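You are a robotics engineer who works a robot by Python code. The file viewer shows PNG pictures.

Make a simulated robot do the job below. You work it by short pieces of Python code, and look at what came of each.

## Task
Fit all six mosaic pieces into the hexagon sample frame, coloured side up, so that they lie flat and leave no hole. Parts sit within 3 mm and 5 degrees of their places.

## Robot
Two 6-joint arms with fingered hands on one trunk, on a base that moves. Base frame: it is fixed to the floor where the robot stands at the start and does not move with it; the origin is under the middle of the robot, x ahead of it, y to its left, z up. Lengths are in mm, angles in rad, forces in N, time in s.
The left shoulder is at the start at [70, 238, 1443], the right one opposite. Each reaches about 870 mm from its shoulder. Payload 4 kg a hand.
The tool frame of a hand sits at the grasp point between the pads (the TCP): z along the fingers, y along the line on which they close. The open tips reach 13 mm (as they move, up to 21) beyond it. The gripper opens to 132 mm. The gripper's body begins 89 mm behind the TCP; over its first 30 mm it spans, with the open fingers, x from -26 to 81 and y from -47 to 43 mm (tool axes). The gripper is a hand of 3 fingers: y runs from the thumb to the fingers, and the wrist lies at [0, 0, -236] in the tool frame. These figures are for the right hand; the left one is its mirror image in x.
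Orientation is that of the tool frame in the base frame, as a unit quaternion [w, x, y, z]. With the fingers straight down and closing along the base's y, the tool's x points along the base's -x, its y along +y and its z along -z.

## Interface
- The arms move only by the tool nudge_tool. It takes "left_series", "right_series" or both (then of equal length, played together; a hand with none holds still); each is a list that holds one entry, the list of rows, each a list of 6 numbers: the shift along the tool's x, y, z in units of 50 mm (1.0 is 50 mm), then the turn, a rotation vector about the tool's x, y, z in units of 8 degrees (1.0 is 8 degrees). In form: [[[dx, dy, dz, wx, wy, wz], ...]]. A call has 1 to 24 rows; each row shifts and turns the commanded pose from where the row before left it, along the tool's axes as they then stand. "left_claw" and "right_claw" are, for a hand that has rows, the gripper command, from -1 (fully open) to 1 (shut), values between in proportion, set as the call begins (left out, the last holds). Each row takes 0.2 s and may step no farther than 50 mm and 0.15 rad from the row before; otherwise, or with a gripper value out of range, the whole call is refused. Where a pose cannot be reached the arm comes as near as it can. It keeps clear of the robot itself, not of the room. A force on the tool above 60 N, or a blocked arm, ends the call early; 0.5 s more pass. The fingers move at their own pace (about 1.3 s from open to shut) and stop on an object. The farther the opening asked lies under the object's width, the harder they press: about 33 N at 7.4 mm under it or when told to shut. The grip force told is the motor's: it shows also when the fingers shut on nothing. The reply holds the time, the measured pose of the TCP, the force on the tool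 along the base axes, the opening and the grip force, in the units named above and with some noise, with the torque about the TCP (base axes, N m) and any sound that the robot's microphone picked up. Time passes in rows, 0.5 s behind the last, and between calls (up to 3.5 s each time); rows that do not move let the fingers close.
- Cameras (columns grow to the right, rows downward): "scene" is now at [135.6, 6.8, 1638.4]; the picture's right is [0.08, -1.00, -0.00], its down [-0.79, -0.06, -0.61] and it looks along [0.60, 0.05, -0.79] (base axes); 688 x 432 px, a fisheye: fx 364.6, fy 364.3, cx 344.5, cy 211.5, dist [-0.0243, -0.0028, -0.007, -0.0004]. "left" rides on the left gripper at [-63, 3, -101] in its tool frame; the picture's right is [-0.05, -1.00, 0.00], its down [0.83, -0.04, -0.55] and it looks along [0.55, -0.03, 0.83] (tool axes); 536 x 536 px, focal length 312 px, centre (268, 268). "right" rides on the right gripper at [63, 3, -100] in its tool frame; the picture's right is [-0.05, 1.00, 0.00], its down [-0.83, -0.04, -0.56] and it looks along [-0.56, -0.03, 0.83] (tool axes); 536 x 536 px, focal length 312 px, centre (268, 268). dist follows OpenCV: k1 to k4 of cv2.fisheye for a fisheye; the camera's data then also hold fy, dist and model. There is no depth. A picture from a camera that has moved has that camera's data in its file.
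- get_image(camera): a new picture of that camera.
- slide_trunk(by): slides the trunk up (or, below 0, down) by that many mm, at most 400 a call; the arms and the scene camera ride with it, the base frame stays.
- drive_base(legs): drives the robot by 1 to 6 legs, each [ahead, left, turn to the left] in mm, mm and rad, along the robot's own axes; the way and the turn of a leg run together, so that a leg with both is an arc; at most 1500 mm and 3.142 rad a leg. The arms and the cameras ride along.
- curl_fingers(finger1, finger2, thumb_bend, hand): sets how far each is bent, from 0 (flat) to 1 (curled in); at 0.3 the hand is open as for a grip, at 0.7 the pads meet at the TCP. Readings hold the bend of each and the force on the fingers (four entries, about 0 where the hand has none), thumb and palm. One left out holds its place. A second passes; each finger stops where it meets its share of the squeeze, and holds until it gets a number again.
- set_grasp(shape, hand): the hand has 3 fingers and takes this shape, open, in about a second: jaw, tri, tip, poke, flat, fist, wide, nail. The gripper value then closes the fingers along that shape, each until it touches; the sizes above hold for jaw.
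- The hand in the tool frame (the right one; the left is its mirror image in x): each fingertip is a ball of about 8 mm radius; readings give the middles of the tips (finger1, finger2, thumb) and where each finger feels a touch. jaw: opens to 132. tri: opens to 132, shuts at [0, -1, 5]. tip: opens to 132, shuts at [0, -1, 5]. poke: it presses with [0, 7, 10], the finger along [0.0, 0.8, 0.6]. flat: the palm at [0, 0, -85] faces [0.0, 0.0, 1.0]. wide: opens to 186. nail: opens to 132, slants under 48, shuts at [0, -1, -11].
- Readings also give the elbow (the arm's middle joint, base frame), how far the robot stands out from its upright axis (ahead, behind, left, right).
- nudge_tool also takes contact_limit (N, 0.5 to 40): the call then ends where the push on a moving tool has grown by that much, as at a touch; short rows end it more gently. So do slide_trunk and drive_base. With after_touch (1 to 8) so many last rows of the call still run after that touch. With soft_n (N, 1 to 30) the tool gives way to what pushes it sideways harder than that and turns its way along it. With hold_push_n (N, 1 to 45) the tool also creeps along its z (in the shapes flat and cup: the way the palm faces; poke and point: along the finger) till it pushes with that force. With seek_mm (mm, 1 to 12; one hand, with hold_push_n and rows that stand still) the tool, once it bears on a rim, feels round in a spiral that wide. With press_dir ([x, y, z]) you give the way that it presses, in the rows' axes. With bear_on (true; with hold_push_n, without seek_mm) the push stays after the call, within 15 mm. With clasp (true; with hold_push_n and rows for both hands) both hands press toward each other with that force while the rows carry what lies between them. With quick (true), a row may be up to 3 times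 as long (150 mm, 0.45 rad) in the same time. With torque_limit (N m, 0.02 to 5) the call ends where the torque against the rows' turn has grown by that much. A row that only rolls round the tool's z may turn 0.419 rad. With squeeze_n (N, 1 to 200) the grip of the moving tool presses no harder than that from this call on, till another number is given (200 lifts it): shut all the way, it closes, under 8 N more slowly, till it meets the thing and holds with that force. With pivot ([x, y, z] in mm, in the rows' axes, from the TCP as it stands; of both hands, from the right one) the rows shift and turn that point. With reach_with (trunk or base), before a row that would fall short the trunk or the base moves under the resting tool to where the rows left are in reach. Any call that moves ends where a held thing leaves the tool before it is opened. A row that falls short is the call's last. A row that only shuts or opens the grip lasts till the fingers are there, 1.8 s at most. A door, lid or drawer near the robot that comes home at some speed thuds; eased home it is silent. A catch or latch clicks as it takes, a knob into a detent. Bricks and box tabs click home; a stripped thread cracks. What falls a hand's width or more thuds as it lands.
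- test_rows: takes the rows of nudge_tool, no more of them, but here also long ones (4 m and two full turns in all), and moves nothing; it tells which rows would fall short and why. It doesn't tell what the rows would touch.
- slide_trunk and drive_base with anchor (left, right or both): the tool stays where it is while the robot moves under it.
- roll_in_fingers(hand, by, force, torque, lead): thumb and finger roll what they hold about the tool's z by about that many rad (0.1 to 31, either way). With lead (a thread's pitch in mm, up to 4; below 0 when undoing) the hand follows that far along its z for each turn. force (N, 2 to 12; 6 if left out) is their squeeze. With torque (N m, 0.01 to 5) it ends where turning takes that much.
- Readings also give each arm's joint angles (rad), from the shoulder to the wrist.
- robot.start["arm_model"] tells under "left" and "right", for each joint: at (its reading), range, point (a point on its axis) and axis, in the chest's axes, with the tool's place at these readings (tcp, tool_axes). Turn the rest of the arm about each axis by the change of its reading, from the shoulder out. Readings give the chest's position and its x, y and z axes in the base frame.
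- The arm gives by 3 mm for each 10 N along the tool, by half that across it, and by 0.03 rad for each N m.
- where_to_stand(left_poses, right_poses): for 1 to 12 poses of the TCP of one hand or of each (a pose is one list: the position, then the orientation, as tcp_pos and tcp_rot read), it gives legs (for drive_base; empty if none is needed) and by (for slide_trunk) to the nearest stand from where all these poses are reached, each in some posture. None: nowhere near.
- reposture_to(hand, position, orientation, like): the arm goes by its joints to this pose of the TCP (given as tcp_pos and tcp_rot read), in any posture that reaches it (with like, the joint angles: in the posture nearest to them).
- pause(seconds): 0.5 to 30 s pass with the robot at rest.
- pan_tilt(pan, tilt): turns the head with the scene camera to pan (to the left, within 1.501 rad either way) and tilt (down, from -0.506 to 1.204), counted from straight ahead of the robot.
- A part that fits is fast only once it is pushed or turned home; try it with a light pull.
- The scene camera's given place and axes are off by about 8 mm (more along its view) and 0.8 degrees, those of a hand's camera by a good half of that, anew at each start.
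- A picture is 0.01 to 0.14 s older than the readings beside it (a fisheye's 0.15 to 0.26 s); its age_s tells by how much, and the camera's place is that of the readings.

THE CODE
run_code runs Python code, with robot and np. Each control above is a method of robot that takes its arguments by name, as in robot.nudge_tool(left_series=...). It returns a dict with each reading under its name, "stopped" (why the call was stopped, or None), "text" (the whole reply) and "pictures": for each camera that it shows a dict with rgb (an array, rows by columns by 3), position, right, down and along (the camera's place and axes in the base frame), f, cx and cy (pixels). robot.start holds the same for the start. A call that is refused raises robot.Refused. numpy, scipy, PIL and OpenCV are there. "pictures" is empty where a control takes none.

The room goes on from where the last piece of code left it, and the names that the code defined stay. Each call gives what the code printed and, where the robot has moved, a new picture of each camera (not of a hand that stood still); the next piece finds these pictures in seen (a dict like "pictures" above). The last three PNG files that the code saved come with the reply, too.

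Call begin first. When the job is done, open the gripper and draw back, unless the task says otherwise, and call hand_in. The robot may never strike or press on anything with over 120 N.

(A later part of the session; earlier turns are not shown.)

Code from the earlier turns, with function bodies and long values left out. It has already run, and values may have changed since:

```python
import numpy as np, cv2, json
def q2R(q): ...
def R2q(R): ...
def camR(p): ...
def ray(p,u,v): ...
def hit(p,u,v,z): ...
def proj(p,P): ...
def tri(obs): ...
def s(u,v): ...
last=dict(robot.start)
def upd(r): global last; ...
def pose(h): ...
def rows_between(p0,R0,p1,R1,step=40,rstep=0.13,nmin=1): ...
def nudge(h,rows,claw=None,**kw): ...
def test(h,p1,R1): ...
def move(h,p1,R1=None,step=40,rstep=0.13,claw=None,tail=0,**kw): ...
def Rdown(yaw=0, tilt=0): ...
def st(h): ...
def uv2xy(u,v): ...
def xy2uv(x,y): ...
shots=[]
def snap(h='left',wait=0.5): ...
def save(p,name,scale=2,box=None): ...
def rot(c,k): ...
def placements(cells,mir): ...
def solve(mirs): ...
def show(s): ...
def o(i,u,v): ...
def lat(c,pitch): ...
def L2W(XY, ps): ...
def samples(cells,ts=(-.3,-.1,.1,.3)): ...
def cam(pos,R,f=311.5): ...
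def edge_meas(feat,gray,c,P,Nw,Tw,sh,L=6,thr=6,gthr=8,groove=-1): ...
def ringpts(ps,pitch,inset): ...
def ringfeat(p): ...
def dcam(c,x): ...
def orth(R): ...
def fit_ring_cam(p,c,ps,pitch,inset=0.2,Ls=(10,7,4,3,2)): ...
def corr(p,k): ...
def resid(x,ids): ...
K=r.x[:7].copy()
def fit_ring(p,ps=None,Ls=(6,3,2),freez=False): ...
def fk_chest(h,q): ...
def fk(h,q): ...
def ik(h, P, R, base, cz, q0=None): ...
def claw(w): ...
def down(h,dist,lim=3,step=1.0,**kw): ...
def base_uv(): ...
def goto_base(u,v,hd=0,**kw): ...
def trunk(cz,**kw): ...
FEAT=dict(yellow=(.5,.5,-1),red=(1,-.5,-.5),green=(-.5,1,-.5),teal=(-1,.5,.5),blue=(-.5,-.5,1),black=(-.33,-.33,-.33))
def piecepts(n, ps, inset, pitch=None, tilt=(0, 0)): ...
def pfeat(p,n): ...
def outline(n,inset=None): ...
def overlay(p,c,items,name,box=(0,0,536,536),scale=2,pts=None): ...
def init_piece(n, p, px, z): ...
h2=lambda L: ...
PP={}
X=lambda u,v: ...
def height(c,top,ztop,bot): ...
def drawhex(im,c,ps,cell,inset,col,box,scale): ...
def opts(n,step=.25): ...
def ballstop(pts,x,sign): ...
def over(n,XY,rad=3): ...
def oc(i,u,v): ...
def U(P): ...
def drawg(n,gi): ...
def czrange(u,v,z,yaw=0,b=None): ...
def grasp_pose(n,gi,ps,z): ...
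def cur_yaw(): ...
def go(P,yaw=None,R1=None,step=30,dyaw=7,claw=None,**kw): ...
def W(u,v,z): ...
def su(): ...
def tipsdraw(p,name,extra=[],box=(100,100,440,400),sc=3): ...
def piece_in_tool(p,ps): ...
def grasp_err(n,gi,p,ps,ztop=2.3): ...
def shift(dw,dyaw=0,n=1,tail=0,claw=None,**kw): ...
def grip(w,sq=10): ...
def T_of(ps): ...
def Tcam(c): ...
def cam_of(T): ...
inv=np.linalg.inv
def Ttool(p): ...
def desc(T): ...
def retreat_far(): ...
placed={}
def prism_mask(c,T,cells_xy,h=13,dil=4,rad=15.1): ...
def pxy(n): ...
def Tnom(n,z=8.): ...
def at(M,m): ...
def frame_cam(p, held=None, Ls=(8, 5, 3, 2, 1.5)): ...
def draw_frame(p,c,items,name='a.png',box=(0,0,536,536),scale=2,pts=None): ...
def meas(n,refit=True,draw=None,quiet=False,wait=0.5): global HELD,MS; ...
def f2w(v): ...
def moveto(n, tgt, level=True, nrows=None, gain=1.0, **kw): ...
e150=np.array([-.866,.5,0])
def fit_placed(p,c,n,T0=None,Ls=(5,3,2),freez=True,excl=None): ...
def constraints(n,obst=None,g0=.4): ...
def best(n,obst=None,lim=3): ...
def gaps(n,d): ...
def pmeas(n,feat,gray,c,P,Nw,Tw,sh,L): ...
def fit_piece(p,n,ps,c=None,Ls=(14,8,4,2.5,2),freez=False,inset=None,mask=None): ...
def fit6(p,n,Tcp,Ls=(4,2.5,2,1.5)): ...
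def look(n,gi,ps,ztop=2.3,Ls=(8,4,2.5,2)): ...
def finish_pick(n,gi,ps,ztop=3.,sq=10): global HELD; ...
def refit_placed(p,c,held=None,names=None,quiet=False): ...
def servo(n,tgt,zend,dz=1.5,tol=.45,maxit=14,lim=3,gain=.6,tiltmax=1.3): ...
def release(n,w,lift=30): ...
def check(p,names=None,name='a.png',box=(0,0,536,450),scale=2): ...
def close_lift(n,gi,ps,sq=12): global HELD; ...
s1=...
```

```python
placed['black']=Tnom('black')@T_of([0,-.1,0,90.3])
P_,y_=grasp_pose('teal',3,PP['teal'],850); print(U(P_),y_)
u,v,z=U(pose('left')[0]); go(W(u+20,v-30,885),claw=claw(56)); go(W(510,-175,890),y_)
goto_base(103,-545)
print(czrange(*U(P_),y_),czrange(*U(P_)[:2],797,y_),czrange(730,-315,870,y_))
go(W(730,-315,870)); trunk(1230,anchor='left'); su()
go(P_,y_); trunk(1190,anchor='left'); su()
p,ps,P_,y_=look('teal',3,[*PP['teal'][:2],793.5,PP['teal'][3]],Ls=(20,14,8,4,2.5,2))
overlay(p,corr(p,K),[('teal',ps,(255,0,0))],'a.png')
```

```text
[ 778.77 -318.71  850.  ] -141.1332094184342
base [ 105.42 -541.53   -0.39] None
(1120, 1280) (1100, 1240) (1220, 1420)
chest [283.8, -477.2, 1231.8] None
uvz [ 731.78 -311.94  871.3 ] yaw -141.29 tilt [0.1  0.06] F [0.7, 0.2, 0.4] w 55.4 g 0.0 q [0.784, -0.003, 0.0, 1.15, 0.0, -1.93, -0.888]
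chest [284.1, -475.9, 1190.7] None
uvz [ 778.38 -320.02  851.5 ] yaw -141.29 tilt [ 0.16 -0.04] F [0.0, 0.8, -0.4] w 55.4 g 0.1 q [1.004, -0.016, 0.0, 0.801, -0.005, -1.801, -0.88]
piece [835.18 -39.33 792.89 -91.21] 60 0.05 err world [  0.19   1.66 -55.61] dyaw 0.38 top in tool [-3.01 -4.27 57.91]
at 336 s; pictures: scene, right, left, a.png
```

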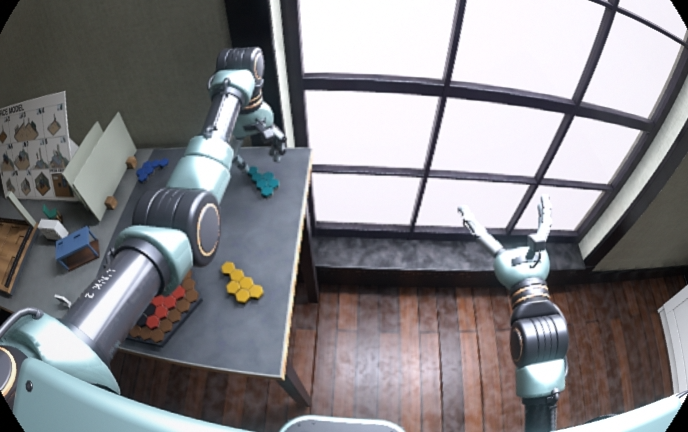

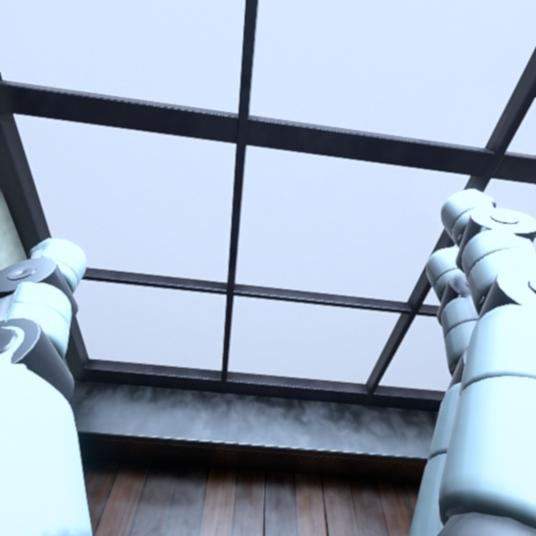

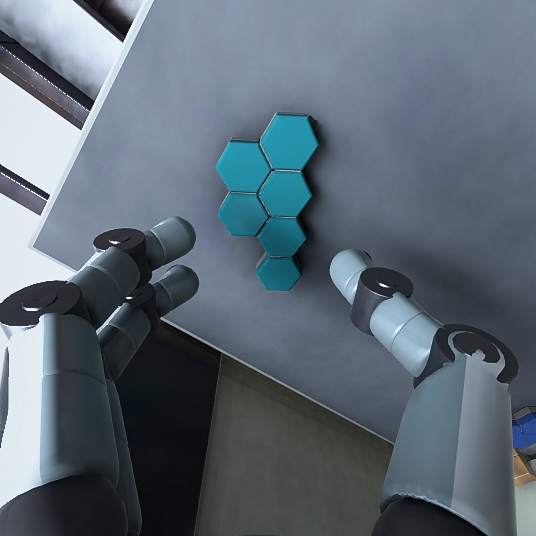

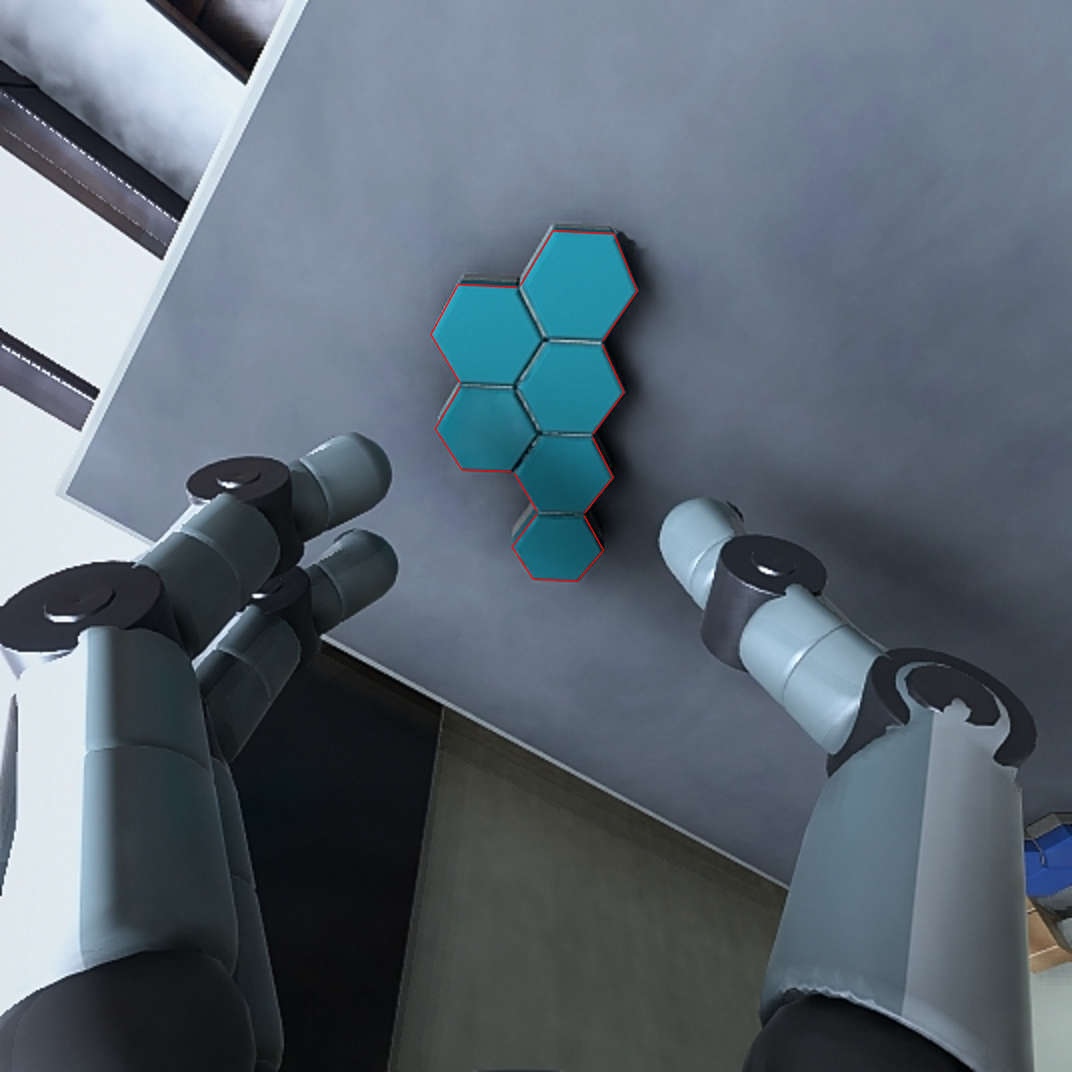

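```python
def approach(n,gi,ps,ztop=3.3,lo=2.6,hi=3.9):
    p,ps,P_,y_=look(n,gi,ps,ztop)
    go(P_+[0,0,17],y_,step=15); p,ps,P_,y_=look(n,gi,ps,ztop)
    shift((P_-p['tcp'])*[.6,.6,1]+[0,0,5],n=3,contact_limit=4); p,ps,P_,y_=look(n,gi,ps,ztop)
    for k in range(9):
        e=P_-p['tcp']; zt=ztop-e[2]
        if lo<zt<hi and np.linalg.norm(e[:2])<2.2: return ps,True
        lat_=e[:2]*.35 if np.linalg.norm(e[:2])>1.0 else [0,0]
        shift([*lat_,e[2]*.5]); p,ps,P_,y_=look(n,gi,ps,ztop)
    return ps,False
ps,ok=approach('teal',3,ps)
if ok: close_lift('teal',3,ps)
```

```text
piece [835.12 -39.38 792.79 -91.22] 60 0.04 err world [  0.12   1.61 -54.71] dyaw 0.37 top in tool [-3.08 -4.3  58.01]
piece [835.64 -40.3  794.03 -91.2 ] 60 0.08 err world [ -2.16  -0.31 -13.87] dyaw -0.02 top in tool [-5.83 -5.29 17.19]
piece [834.88 -40.22 792.95 -91.16] 60 0.1 err world [ 0.28 -0.22 -7.65] dyaw 0.02 top in tool [-4.52 -3.24 10.96]
piece [836.27 -39.35 792.57 -91.1 ] 60 0.13 err world [ 1.57  0.55 -3.13] dyaw 0.08 top in tool [-3.2  -2.53  6.43]
piece [835.78 -40.98 793.48 -91.14] 60 0.12 err world [-0.12 -0.89 -0.92] dyaw 0.04 top in tool [-5.31 -3.24  4.23]
piece [835.73 -40.92 793.47 -91.17] 60 0.12 err world [-0.07 -0.82 -0.83] dyaw 0.01 top in tool [-5.23 -3.23  4.15]
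piece [833.85 -40.14 793.8  -91.16] 60 0.11 err world [-1.26 -0.14  0.2 ] dyaw 0.01 top in tool [-5.26 -4.59  3.12]
w 36.4 g 11.6 [5.4, 5.3, 0.0, 0.1, 10.4, 0.0] [[-11.9, 25.9, 5.4], [12.2, 26.3, 5.6], [0.0, -26.8, 3.8]] None
piece [833.71 -40.01 793.68 -91.22] 57 0.16 err world [-1.39 -0.03 -0.02] dyaw -0.04 top in tool [-5.23 -4.77  3.03]
lifted, change [-0.1  -0.1  -0.36 -0.01  0.01  0.4 ] 58 0.16
uvz [ 778.64 -319.58  820.7 ] yaw -140.88 tilt [-0.04 -0.16] F [-0.5, 0.6, -1.0] w 36.4 g 11.9 q [0.988, -0.012, 0.0, 0.737, -0.005, -1.723, -0.873]
at 349 s; pictures: scene, left, a.png
```

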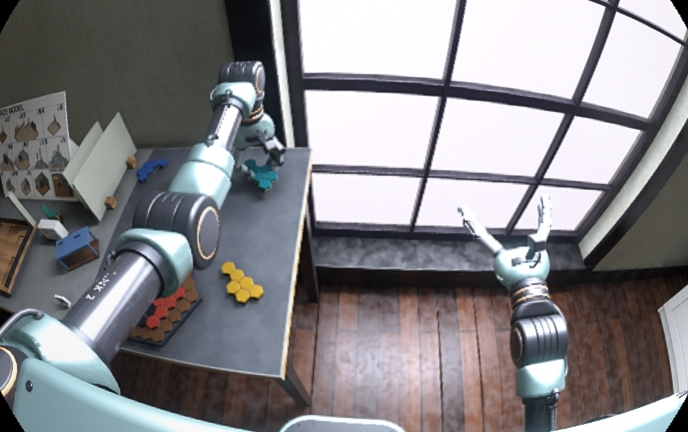

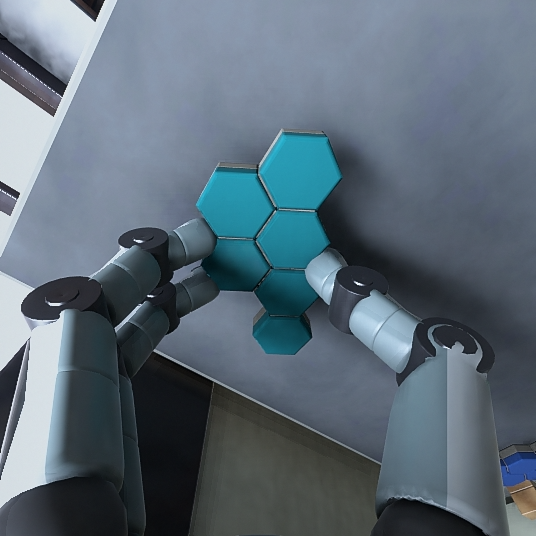

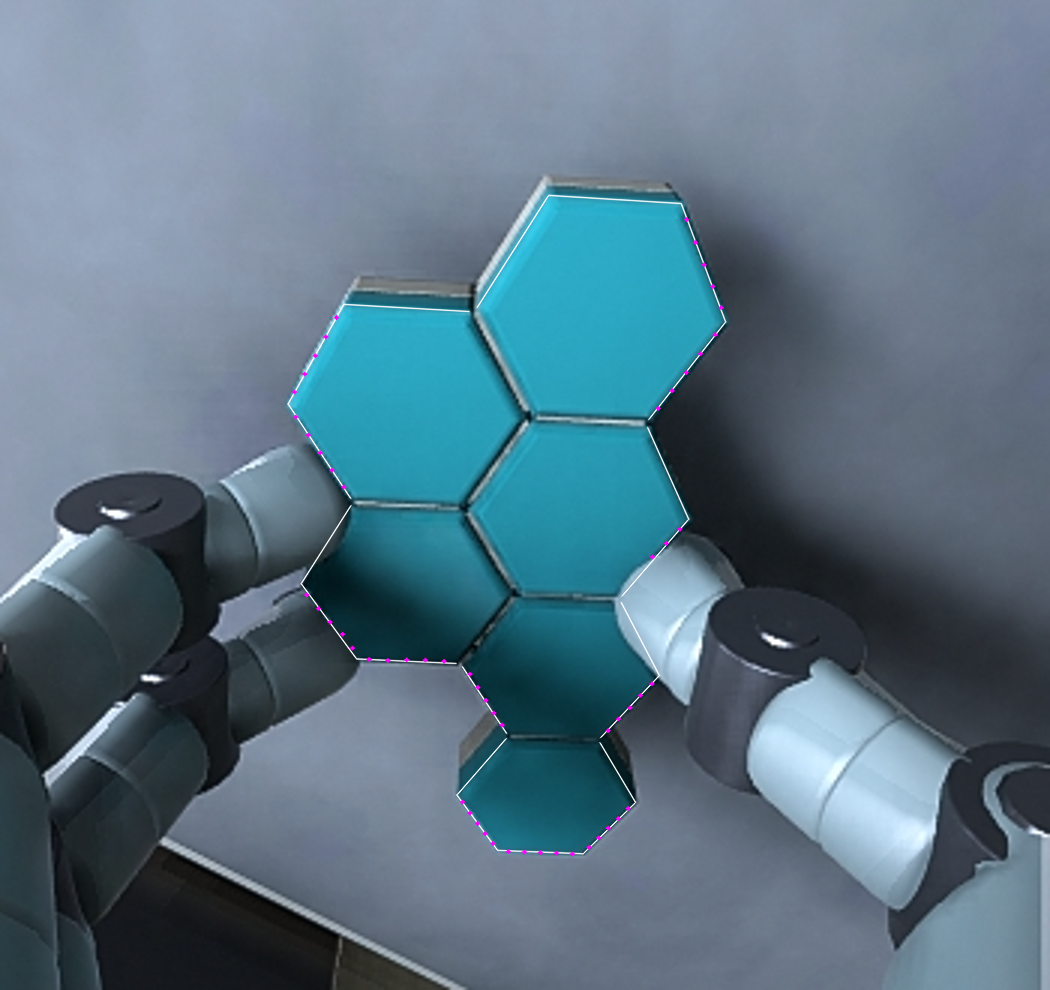

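```python
u,v,z=U(pose('left')[0]); go(W(u-5,v,850)); trunk(1235,anchor='left'); go(W(730,v,880)); trunk(1410,anchor='left')
go(W(510,-290,890),-28.4)
goto_base(90,-385)
go(W(505,-100,870)); su()
d=meas('teal'); print(best('teal'),best('teal',['green'],2))
moveto('teal',(2.2,1.2,30,0)); d=meas('teal')
moveto('teal',(2.2,1.2,20,0),gain=.9,level=False); d=meas('teal',draw='a.png'); refit_placed(MS['p'],MS['c'],'teal',['green'])
```

```text
chest [284.5, -477.2, 1232.4] None
chest [284.1, -475.2, 1409.3] None
base [  90.62 -384.13   -0.33] None
uvz [504.69 -99.24 871.8 ] yaw -28.76 tilt [ 0.22 -0.13] F [-0.1, -0.3, -2.0] w 36.5 g 11.6 q [-0.017, 0.19, 0.0, 1.726, 0.192, -1.702, 1.11]
teal XYZ,yaw,tilt [ 7.88 -2.67 61.19  0.   -0.39  0.31] ring 206 0.12 pc 52 0.13 F [0.5, -0.6, -1.0] tcp [508.9  76.7 871.3]
[ 0.74 -0.41 -0.1   0.34] [ 0.74  0.12 -0.1   0.8 ]
teal XYZ,yaw,tilt [ 2.99  0.66 30.09 -0.02  0.12  0.21] ring 184 0.15 pc 46 0.11 F [0.0, -0.2, -0.9] tcp [510.4  82.8 839.8]
teal XYZ,yaw,tilt [ 2.48  1.87 20.39 -0.18  0.13 -0.55] ring 158 0.17 pc 47 0.12 F [0.0, 0.2, -0.9] tcp [512.3  83.3 831. ]
  placed green [ 0.73  0.46  0.   -0.19] 42 0.07
at 365 s; pictures: scene, right, left, a.png
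```

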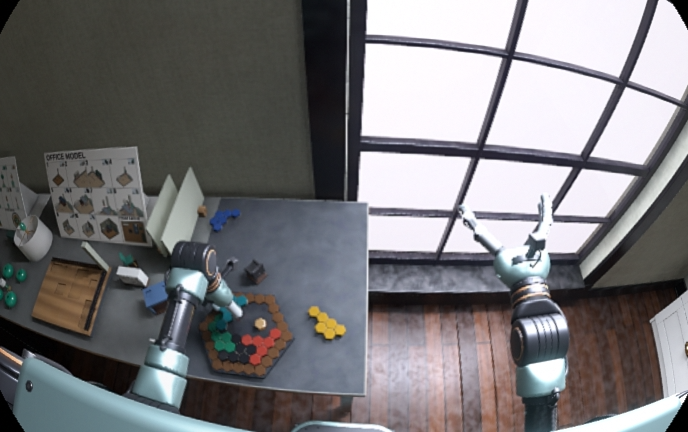

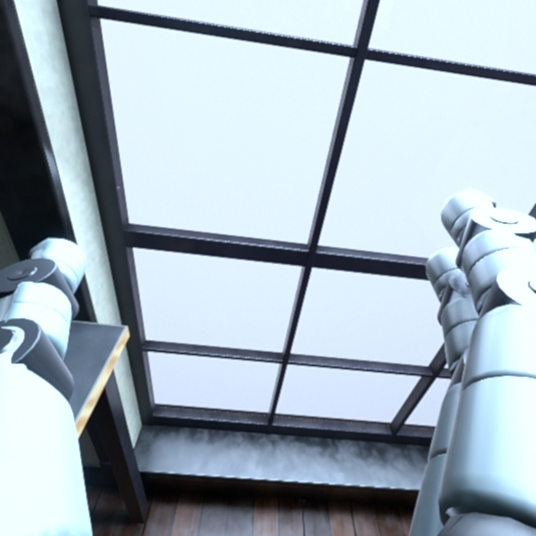

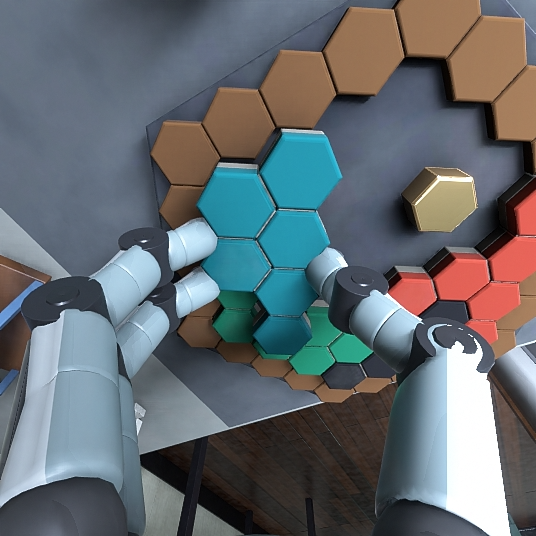

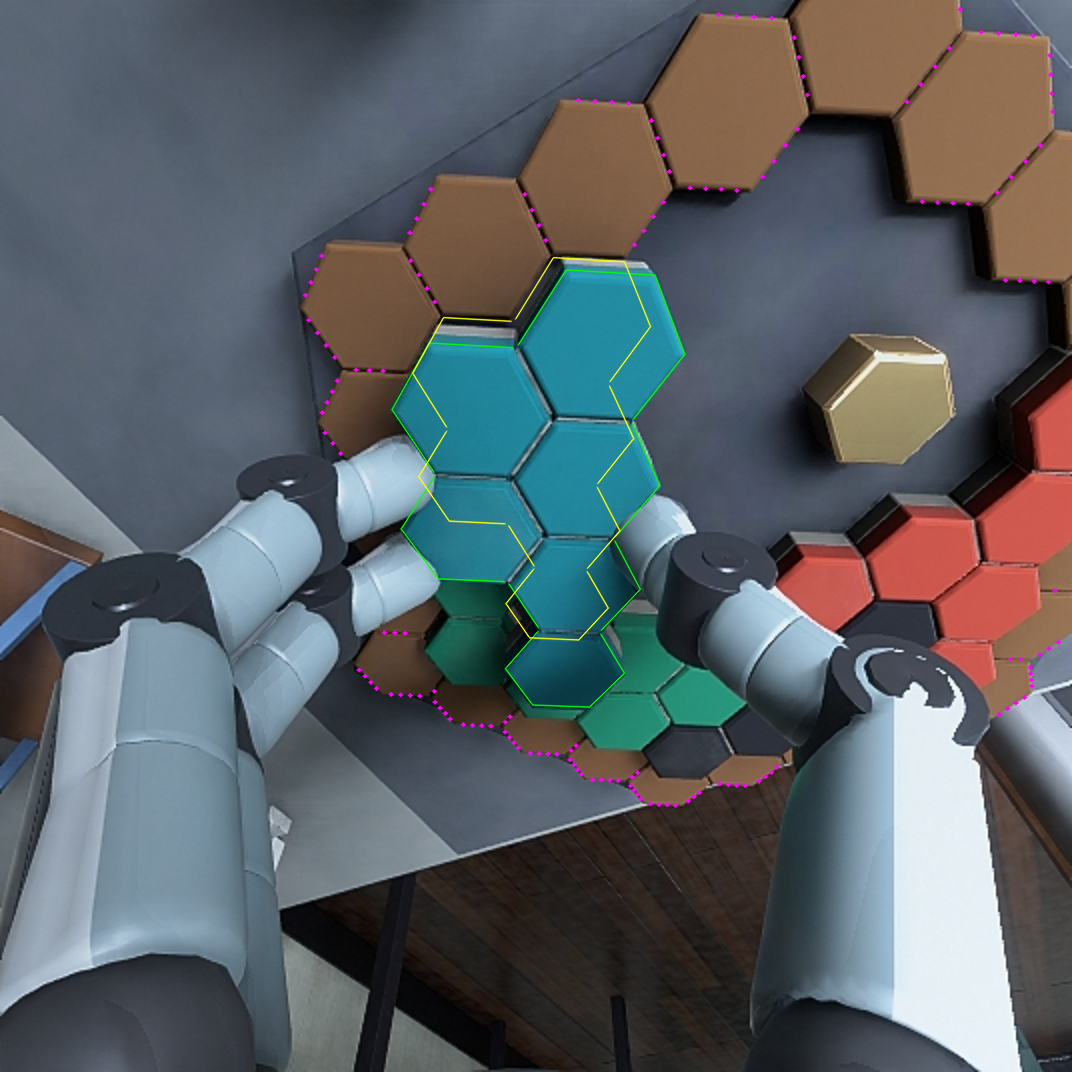

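```python
FEAT['teal']=(-1,0,1)
d=meas('teal')
s1=servo('teal',(2.3,1.3,-0.1),14.8,dz=2); print(s1)
if s1=='ok': s1=servo('teal',(2.3,1.3,-0.1),10,dz=1.5,tiltmax=2,tol=.6); print(s1)
d=meas('teal',draw='a.png')
```

```text
teal XYZ,yaw,tilt [ 2.46  1.8  20.42 -0.16  0.16 -0.45] ring 157 0.16 pc 47 0.12 F [-0.2, -0.3, -0.7] tcp [512.2  83.3 831. ]
    [ 2.8   0.58 18.53 -0.17  0.34 -0.44] {'rim': -1.57, 'green': 0.0} F [-0.7, 0.0, -0.6] [5.7, 5.3] 10.5 
    [ 2.46  1.46 17.24 -0.12  0.25 -0.39] {'rim': -2.14, 'green': 0.68} F [0.3, -0.2, -0.9] [5.5, 5.3] 10.5 
    [ 2.25  1.13 14.82 -0.12  0.32 -0.29] {'rim': -1.75, 'green': 0.72} F [0.1, 0.4, -1.3] [5.5, 5.3] 10.6 
ok
    [ 2.22  2.09 13.75 -0.06  0.3  -0.19] {'rim': -2.54, 'green': 0.04} F [1.3, -0.1, -1.8] [5.6, 5.3] 10.6 
    [ 2.12  1.01 11.43 -0.06  0.31 -0.19] {'rim': -1.56, 'green': 0.64} F [-0.6, -0.1, -0.4] [5.5, 5.3] 10.6 
    [ 3.01  2.07 10.4  -0.06  0.26 -0.23] {'rim': -2.92, 'green': 0.45} F [0.2, -0.3, -1.3] [5.5, 5.3] 10.5 
    [ 1.52  1.76  9.9  -0.08 -0.39  0.65] {'rim': -1.91, 'green': -0.02} F [-0.4, 0.0, -0.7] [5.9, 6.2] 11.8 
    [ 2.37  1.63  9.66 -0.1  -0.43  0.65] {'rim': -2.24, 'green': 0.5} F [0.5, -0.2, -1.1] [5.8, 6.1] 11.8 
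ok
teal XYZ,yaw,tilt [ 2.47  1.63  9.68 -0.1  -0.38  0.56] ring 141 0.14 pc 50 0.13 F [-0.2, 0.0, -0.1] tcp [509.9  81.  820.2]
at 376 s; pictures: scene, left, a.png
```

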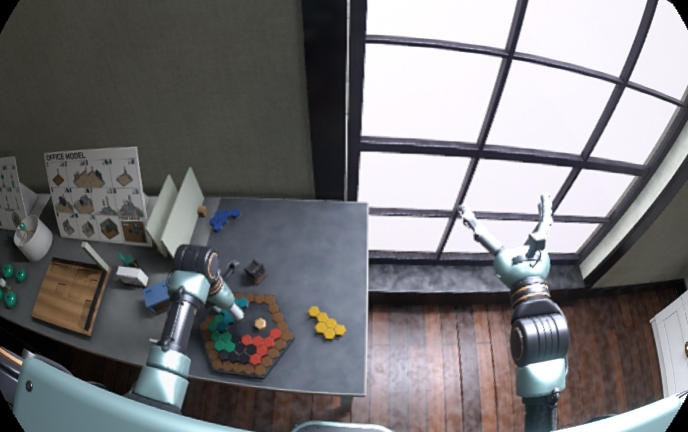

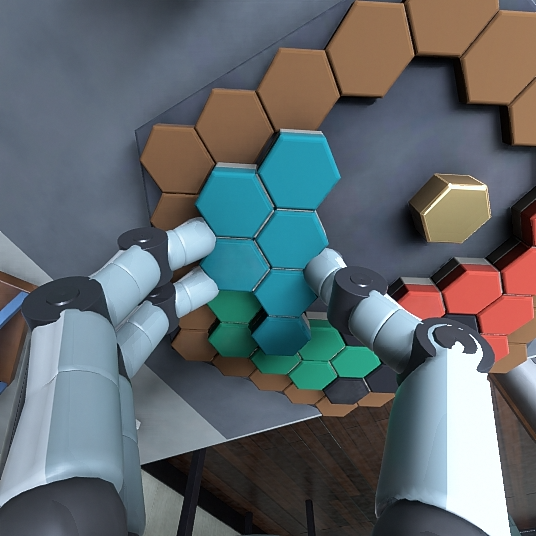

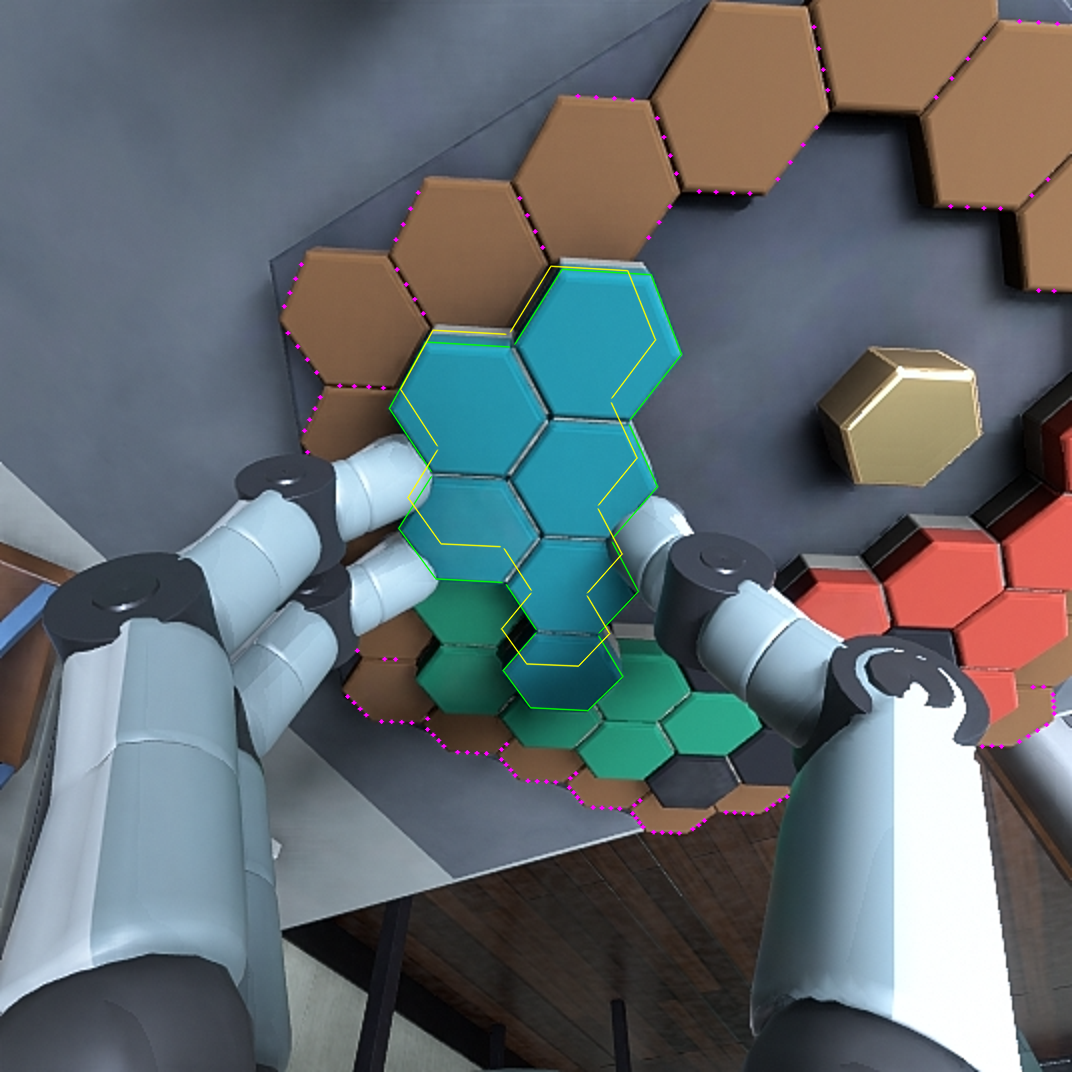

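```python
s1=servo('teal',(0.2,-0.4,0.0),6.6,dz=1.0,tiltmax=2.8,lim=4,maxit=8,gain=.55); print(s1)
refit_placed(MS['p'],MS['c'],'teal',['green'])
if s1=='ok': s1=servo('teal',(0.2,-0.4,0.),3.2,dz=1.2,tiltmax=2.8,maxit=5,tol=.6,gain=.4); print(s1)
```

```text
[ 0.51  0.04  9.11 -0.07 -0.4   0.76] {'rim': 0.08, 'green': 0.23} F [-0.3, 0.1, -1.7] [6.0, 6.2] 11.7 
    [ 0.52 -0.14  7.98 -0.08 -0.52  0.61] {'rim': 0.22, 'green': 0.08} F [0.5, -1.1, -1.8] [6.1, 5.8] 11.6 
    [ 0.58 -0.71  6.65 -0.14 -0.3   0.44] {'rim': 0.67, 'green': -0.36} F [0.1, -0.1, -1.1] [6.1, 5.8] 11.6 
    [ 0.55 -0.88  7.38 -0.19 -0.25  0.32] {'rim': 0.82, 'green': -0.51} F [0.2, -0.3, -1.2] [6.1, 5.9] 11.7 
    [ 0.44 -0.98  6.24 -0.17 -0.3   0.35] {'rim': 0.83, 'green': -0.66} F [0.0, -0.9, -1.4] [6.0, 5.8] 11.7 
    [ 0.4  -0.06  6.1  -0.17 -0.38  0.3 ] {'rim': 0.19, 'green': 0.12} F [-0.6, 0.4, -1.0] [6.1, 5.8] 11.6 
ok
  placed green [ 0.61 -0.3   0.   -0.17] 50 0.1
    [ 0.78 -0.45  4.62 -0.09  0.51  0.05] {'rim': 0.36, 'green': 0.66} F [-0.6, -0.3, -0.6] [5.6, 5.8] 11.2 
    [ 0.71 -0.63  3.57 -0.09  0.46 -0.13] {'rim': 0.56, 'green': 0.49} F [-0.5, -0.4, 0.2] [6.1, 5.9] 11.2 
ok
at 386 s; pictures: scene, left
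```

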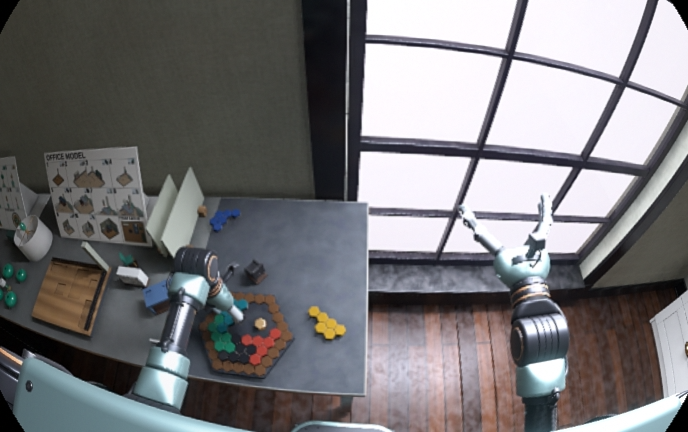

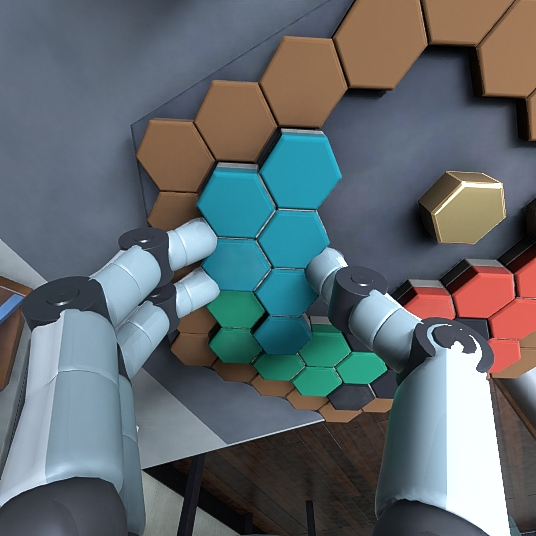

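```python
for k in range(3):
    r=shift(f2w(e150*.6),contact_limit=4); d=meas('teal')
    if r['stopped'] or d[:3]@e150>0.1: break
release('teal',47); check(shots[-1]);
```

```text
teal XYZ,yaw,tilt [-0.09  0.17  3.59  0.03  0.46 -0.01] ring 125 0.11 pc 55 0.19 F [0.0, -0.5, -0.1] tcp [508.5  85.6 814.8]
None []
ring 172 0.14
teal [0.44 0.06 0.03] 60 0.19 | 6dof [ 0.28 -0.11 -0.21  0.   -0.53 -0.2 ] 0.1
ring 172 0.14
red [ 0.13 -0.02 -0.04] 36 0.1 | 6dof [ 0.66 -1.06 -1.1  -0.31  0.26  0.45] 0.04
black [-0.28  0.18  0.59] 50 0.19 | 6dof [-0.33 -0.26 -0.46  0.58 -0.2   0.42] 0.11
green [ 0.56 -0.17 -0.01] 53 0.06 | 6dof [ 0.29 -0.41 -0.44  0.35 -0.3   0.52] 0.09
teal [0.44 0.06 0.03] 60 0.19 | 6dof [ 0.28 -0.11 -0.21  0.   -0.53 -0.2 ] 0.1
at 390 s; pictures: scene, left, a.png
```

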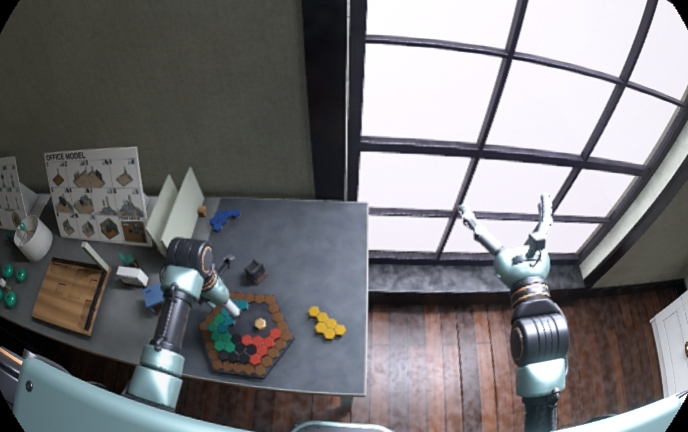

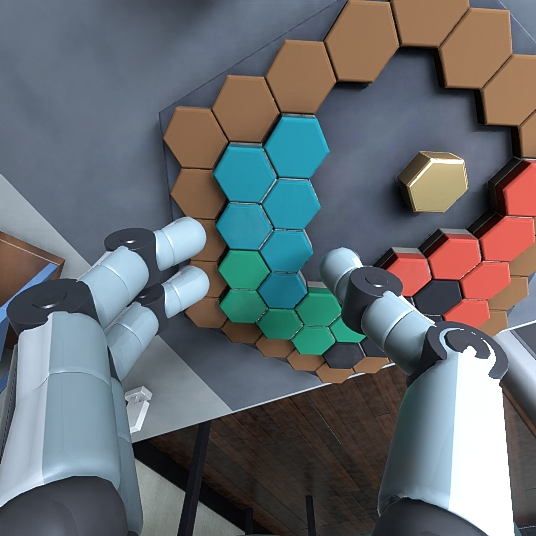

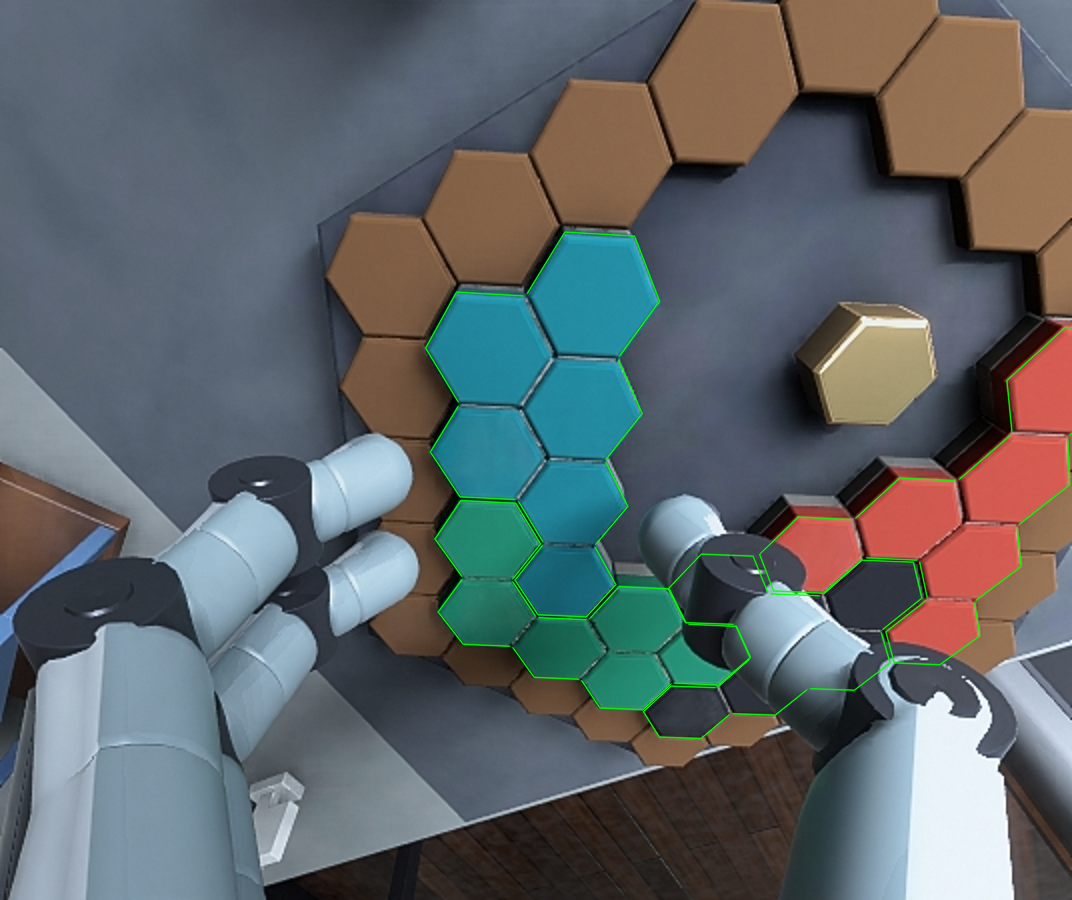

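```python
placed['black']=Tnom('black')@T_of([-.1,-.05,0,90.3]); placed['red']=Tnom('red')@T_of([.2,.2,0,90.15])
p=shots[-1]; ct=cam_of(inv(Ttool(p))@Tcam(corr(p,K))); print('cam in tool',ct['position'])
def tx(u,v,x):
    d=ray(ct,u/2,v/2); return ct['position']+d*(x-ct['position'][0])/d[0]
print('open 56: distal hub',tx(236,482,-21),'edge',tx(185,490,-21),'prox hub',tx(75,600,-22),'edge',tx(0,610,-22),'thumb',tx(770,563,-9),tx(826,580,-9),tx(950,685,-12),tx(1030,730,-12))
P_,y_=grasp_pose('blue',1,PP['blue'],850); print(U(P_),y_)
for b in [(110,-250,-8),(115,-220,-12)]:
    print(b,czrange(799,2,806,-110,b),czrange(799,2,850,-110,b),czrange(740,-40,885,-110,b),czrange(783,-30,797,-19,b),czrange(783,-30,850,-19,b))
```

```text
cam in tool [ -71.27    2.57 -106.22]
open 56: distal hub [-21.    47.04 -18.55] edge [-21.    53.55 -21.78] prox hub [-22.    53.19 -49.63] edge [-22.    60.14 -51.85] thumb [ -9.   -42.96 -17.37] [ -9.   -51.29 -21.7 ] [-12.   -56.57 -48.15] [-12.   -62.66 -55.29]
[782.71  15.5  850.  ] -18.914067919412474
(110, -250, -8) (1120, 1280) (1160, 1320) (1280, 1460) (1140, 1300) (1180, 1360)
(115, -220, -12) (1140, 1320) (1180, 1360) (1280, 1480) (1160, 1340) (1220, 1400)
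at 390 s; pictures: none, as the robot has not moved
```

```python
u,v,z=U(pose('left')[0]); go(W(u,v-10,890),claw=claw(14)); go(W(510,-170,895),-110)
goto_base(110,-240,-10)
su()
go(W(640,-40,890)); go(W(740,-30,885)); trunk(1290,anchor='left'); go(W(790,-8,855)); trunk(1250,anchor='left'); su()
p=snap(); ps,me,e=fit_piece(p,'blue',[*PP['blue'][:2],793.5,PP['blue'][3]],freez=True,Ls=(20,14,8,4,2.5,2)); print(ps,U(ps[:3]),me[2].sum(),e)
overlay(p,corr(p,K),[('blue',ps,(255,0,0))],'a.png')
```

```text
base [ 109.87 -244.34  -10.02] None
uvz [560.76 -98.39 893.9 ] yaw -119.84 tilt [ 0.07 -0.09] F [-0.5, -0.4, -0.2] w 14.8 g 0.1 q [0.014, -0.047, 0.0, 1.78, -0.047, -1.792, -0.351]
chest [185.2, -193.2, 1290.3] None
chest [187.5, -191.8, 1252.1] None
uvz [791.1   -6.24 855.2 ] yaw -119.77 tilt [0.18 0.15] F [0.1, 0.6, -0.5] w 14.8 g 0.0 q [0.801, 0.222, 0.0, 0.967, 0.155, -1.773, -0.469]
[753.48 273.64 793.33  90.59] [801.62   3.62 793.33] 36 0.05
at 405 s; pictures: scene, right, left, a.png
```

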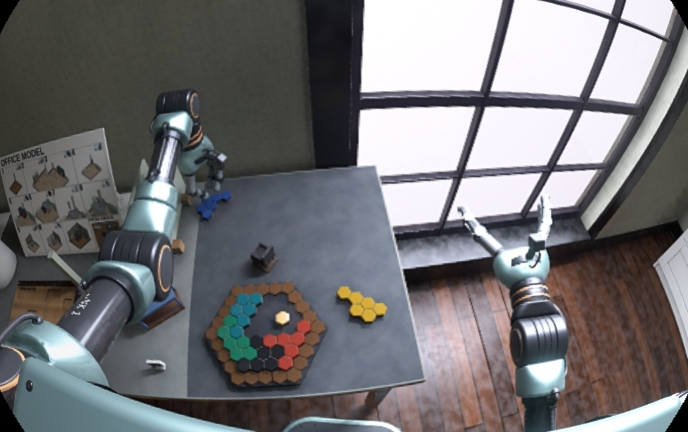

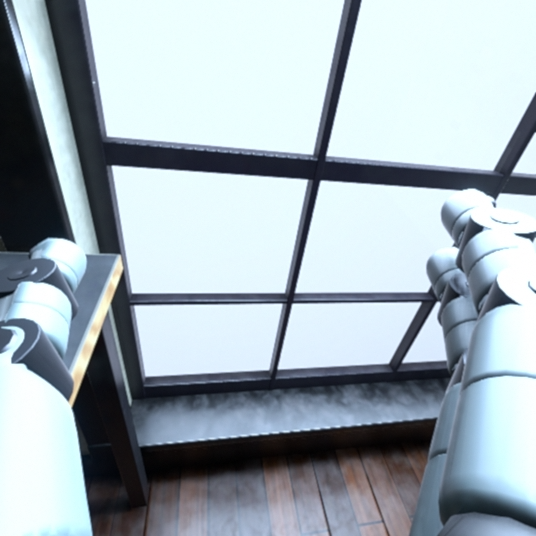

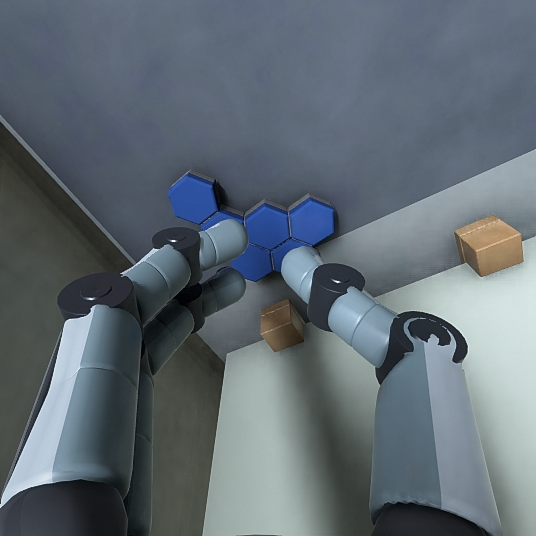

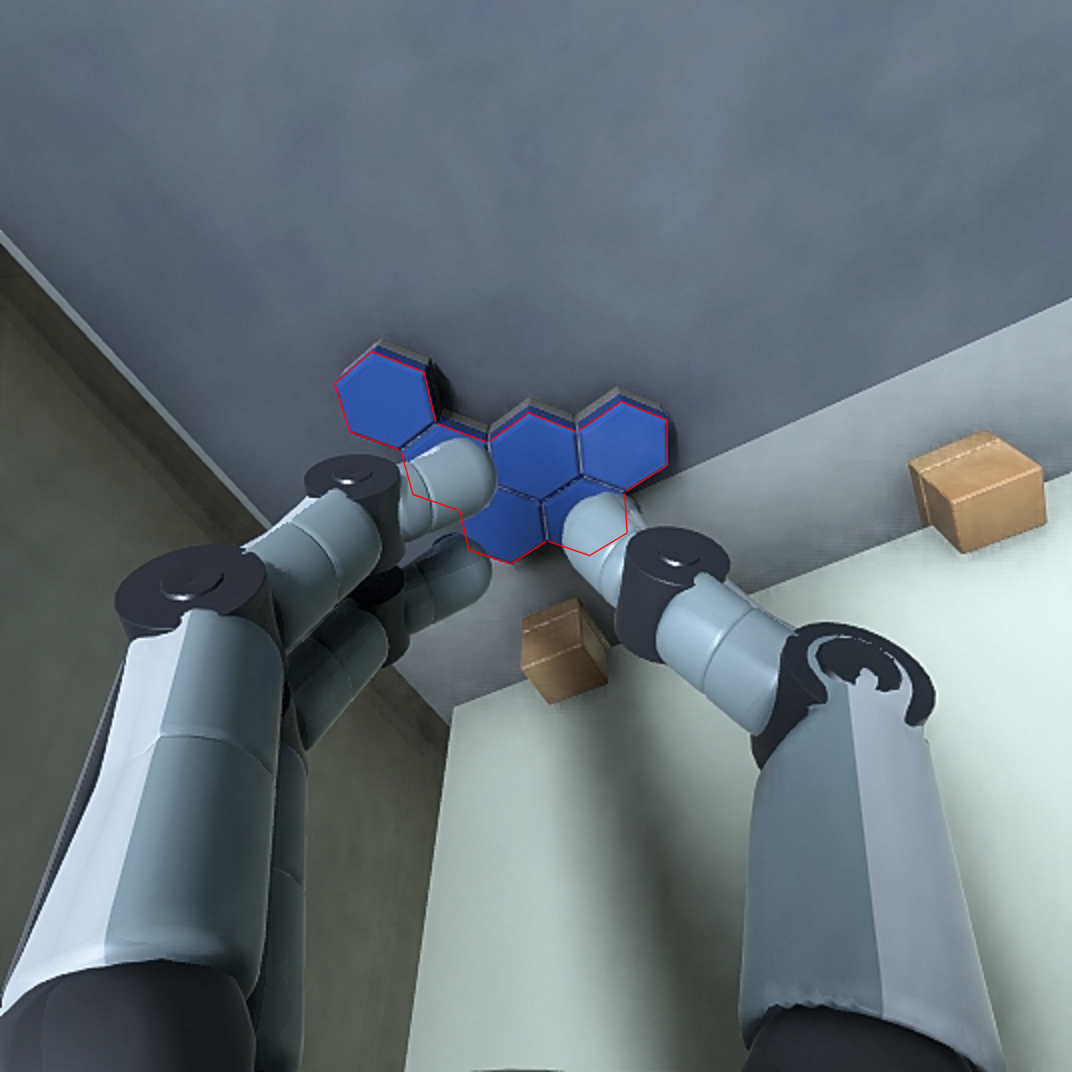

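```python
cc=L2W(pxy('blue'),ps)[:,:2]; R=pose('left')[1]; tips=(R@np.array([[-12,15,0],[12,15,0],[0,-16,0.]]).T).T[:,:2]
segs=np.concatenate([np.linspace(a,b,10) for a,b in outline('blue')]); ow=L2W(segs,ps)[:,:2]
bestv=None
for dx in np.arange(-12,13,1.):
    for dy in np.arange(-12,13,1.):
        t=tips+ps[:2]+[dx,dy]
        if np.linalg.norm(t[:,None]-cc[None],axis=2).min(1).max()>15: continue
        m=np.linalg.norm(t[:,None]-ow[None],axis=2).min()-.1*np.hypot(dx,dy)
        if bestv is None or m>bestv[0]: bestv=(m,dx,dy)
print(bestv); tp=np.r_[ps[:2]+bestv[1:],814]; print(U(tp))
go(tp,step=12,contact_limit=4); su()
r=down('left',14,2.5,step=.8); print(r['stopped']); su()
if r['stopped'] and abs(last['left_tcp_pos'][2]-806.5)<3:
    nudge('left',[[0]*6]*4,hold_push_n=4); su()
    shift(W(-15,-45,0),n=14,hold_push_n=4); su()
    shift([0,0,40],n=4)
p=snap(); ps2,me,e=fit_piece(p,'blue',ps+np.r_[W(-15,-45,0),0],freez=True,Ls=(20,14,8,4,2.5,2)); print(ps2,U(ps2[:3]),me[2].sum(),e)
overlay(p,corr(p,K),[('blue',ps2,(255,0,0))],'a.png')
```

```text
(np.float64(7.167849522707565), np.float64(-8.0), np.float64(12.0))
[798.14  17.62 814.  ]
uvz [799.22  16.45 813.7 ] yaw -119.77 tilt [ 0.12 -0.5 ] F [-0.4, -0.3, -0.4] w 14.8 g 0.0 q [0.841, 0.253, 0.0, 0.754, 0.175, -1.609, -0.525]
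stopped in row 10 (left hand): the force on the tool changed by as much as was asked; the commanded pose now lies on the row's line, as far along as the tool got
uvz [798.92  17.09 808.7 ] yaw -119.77 tilt [-0.04 -0.48] F [-0.1, 0.2, 0.1] w 14.4 g 0.0 q [0.843, 0.251, 0.0, 0.737, 0.173, -1.595, -0.527]
uvz [799.39  16.92 809.  ] yaw -119.84 tilt [ 0.06 -0.25] F [-0.6, -0.7, 4.0] w 13.0 g 0.0 q [0.848, 0.25, 0.0, 0.726, 0.169, -1.59, -0.527]
uvz [784.53 -28.74 803.3 ] yaw -119.68 tilt [-0.04 -0.48] F [0.9, -0.6, 0.3] w 14.1 g 0.0 q [0.77, 0.175, 0.0, 0.873, 0.133, -1.648, -0.454]
[763.78 240.11 783.82  75.16] [800.02 -31.41 783.82] 14 0.33
at 416 s; pictures: scene, left, a.png
```

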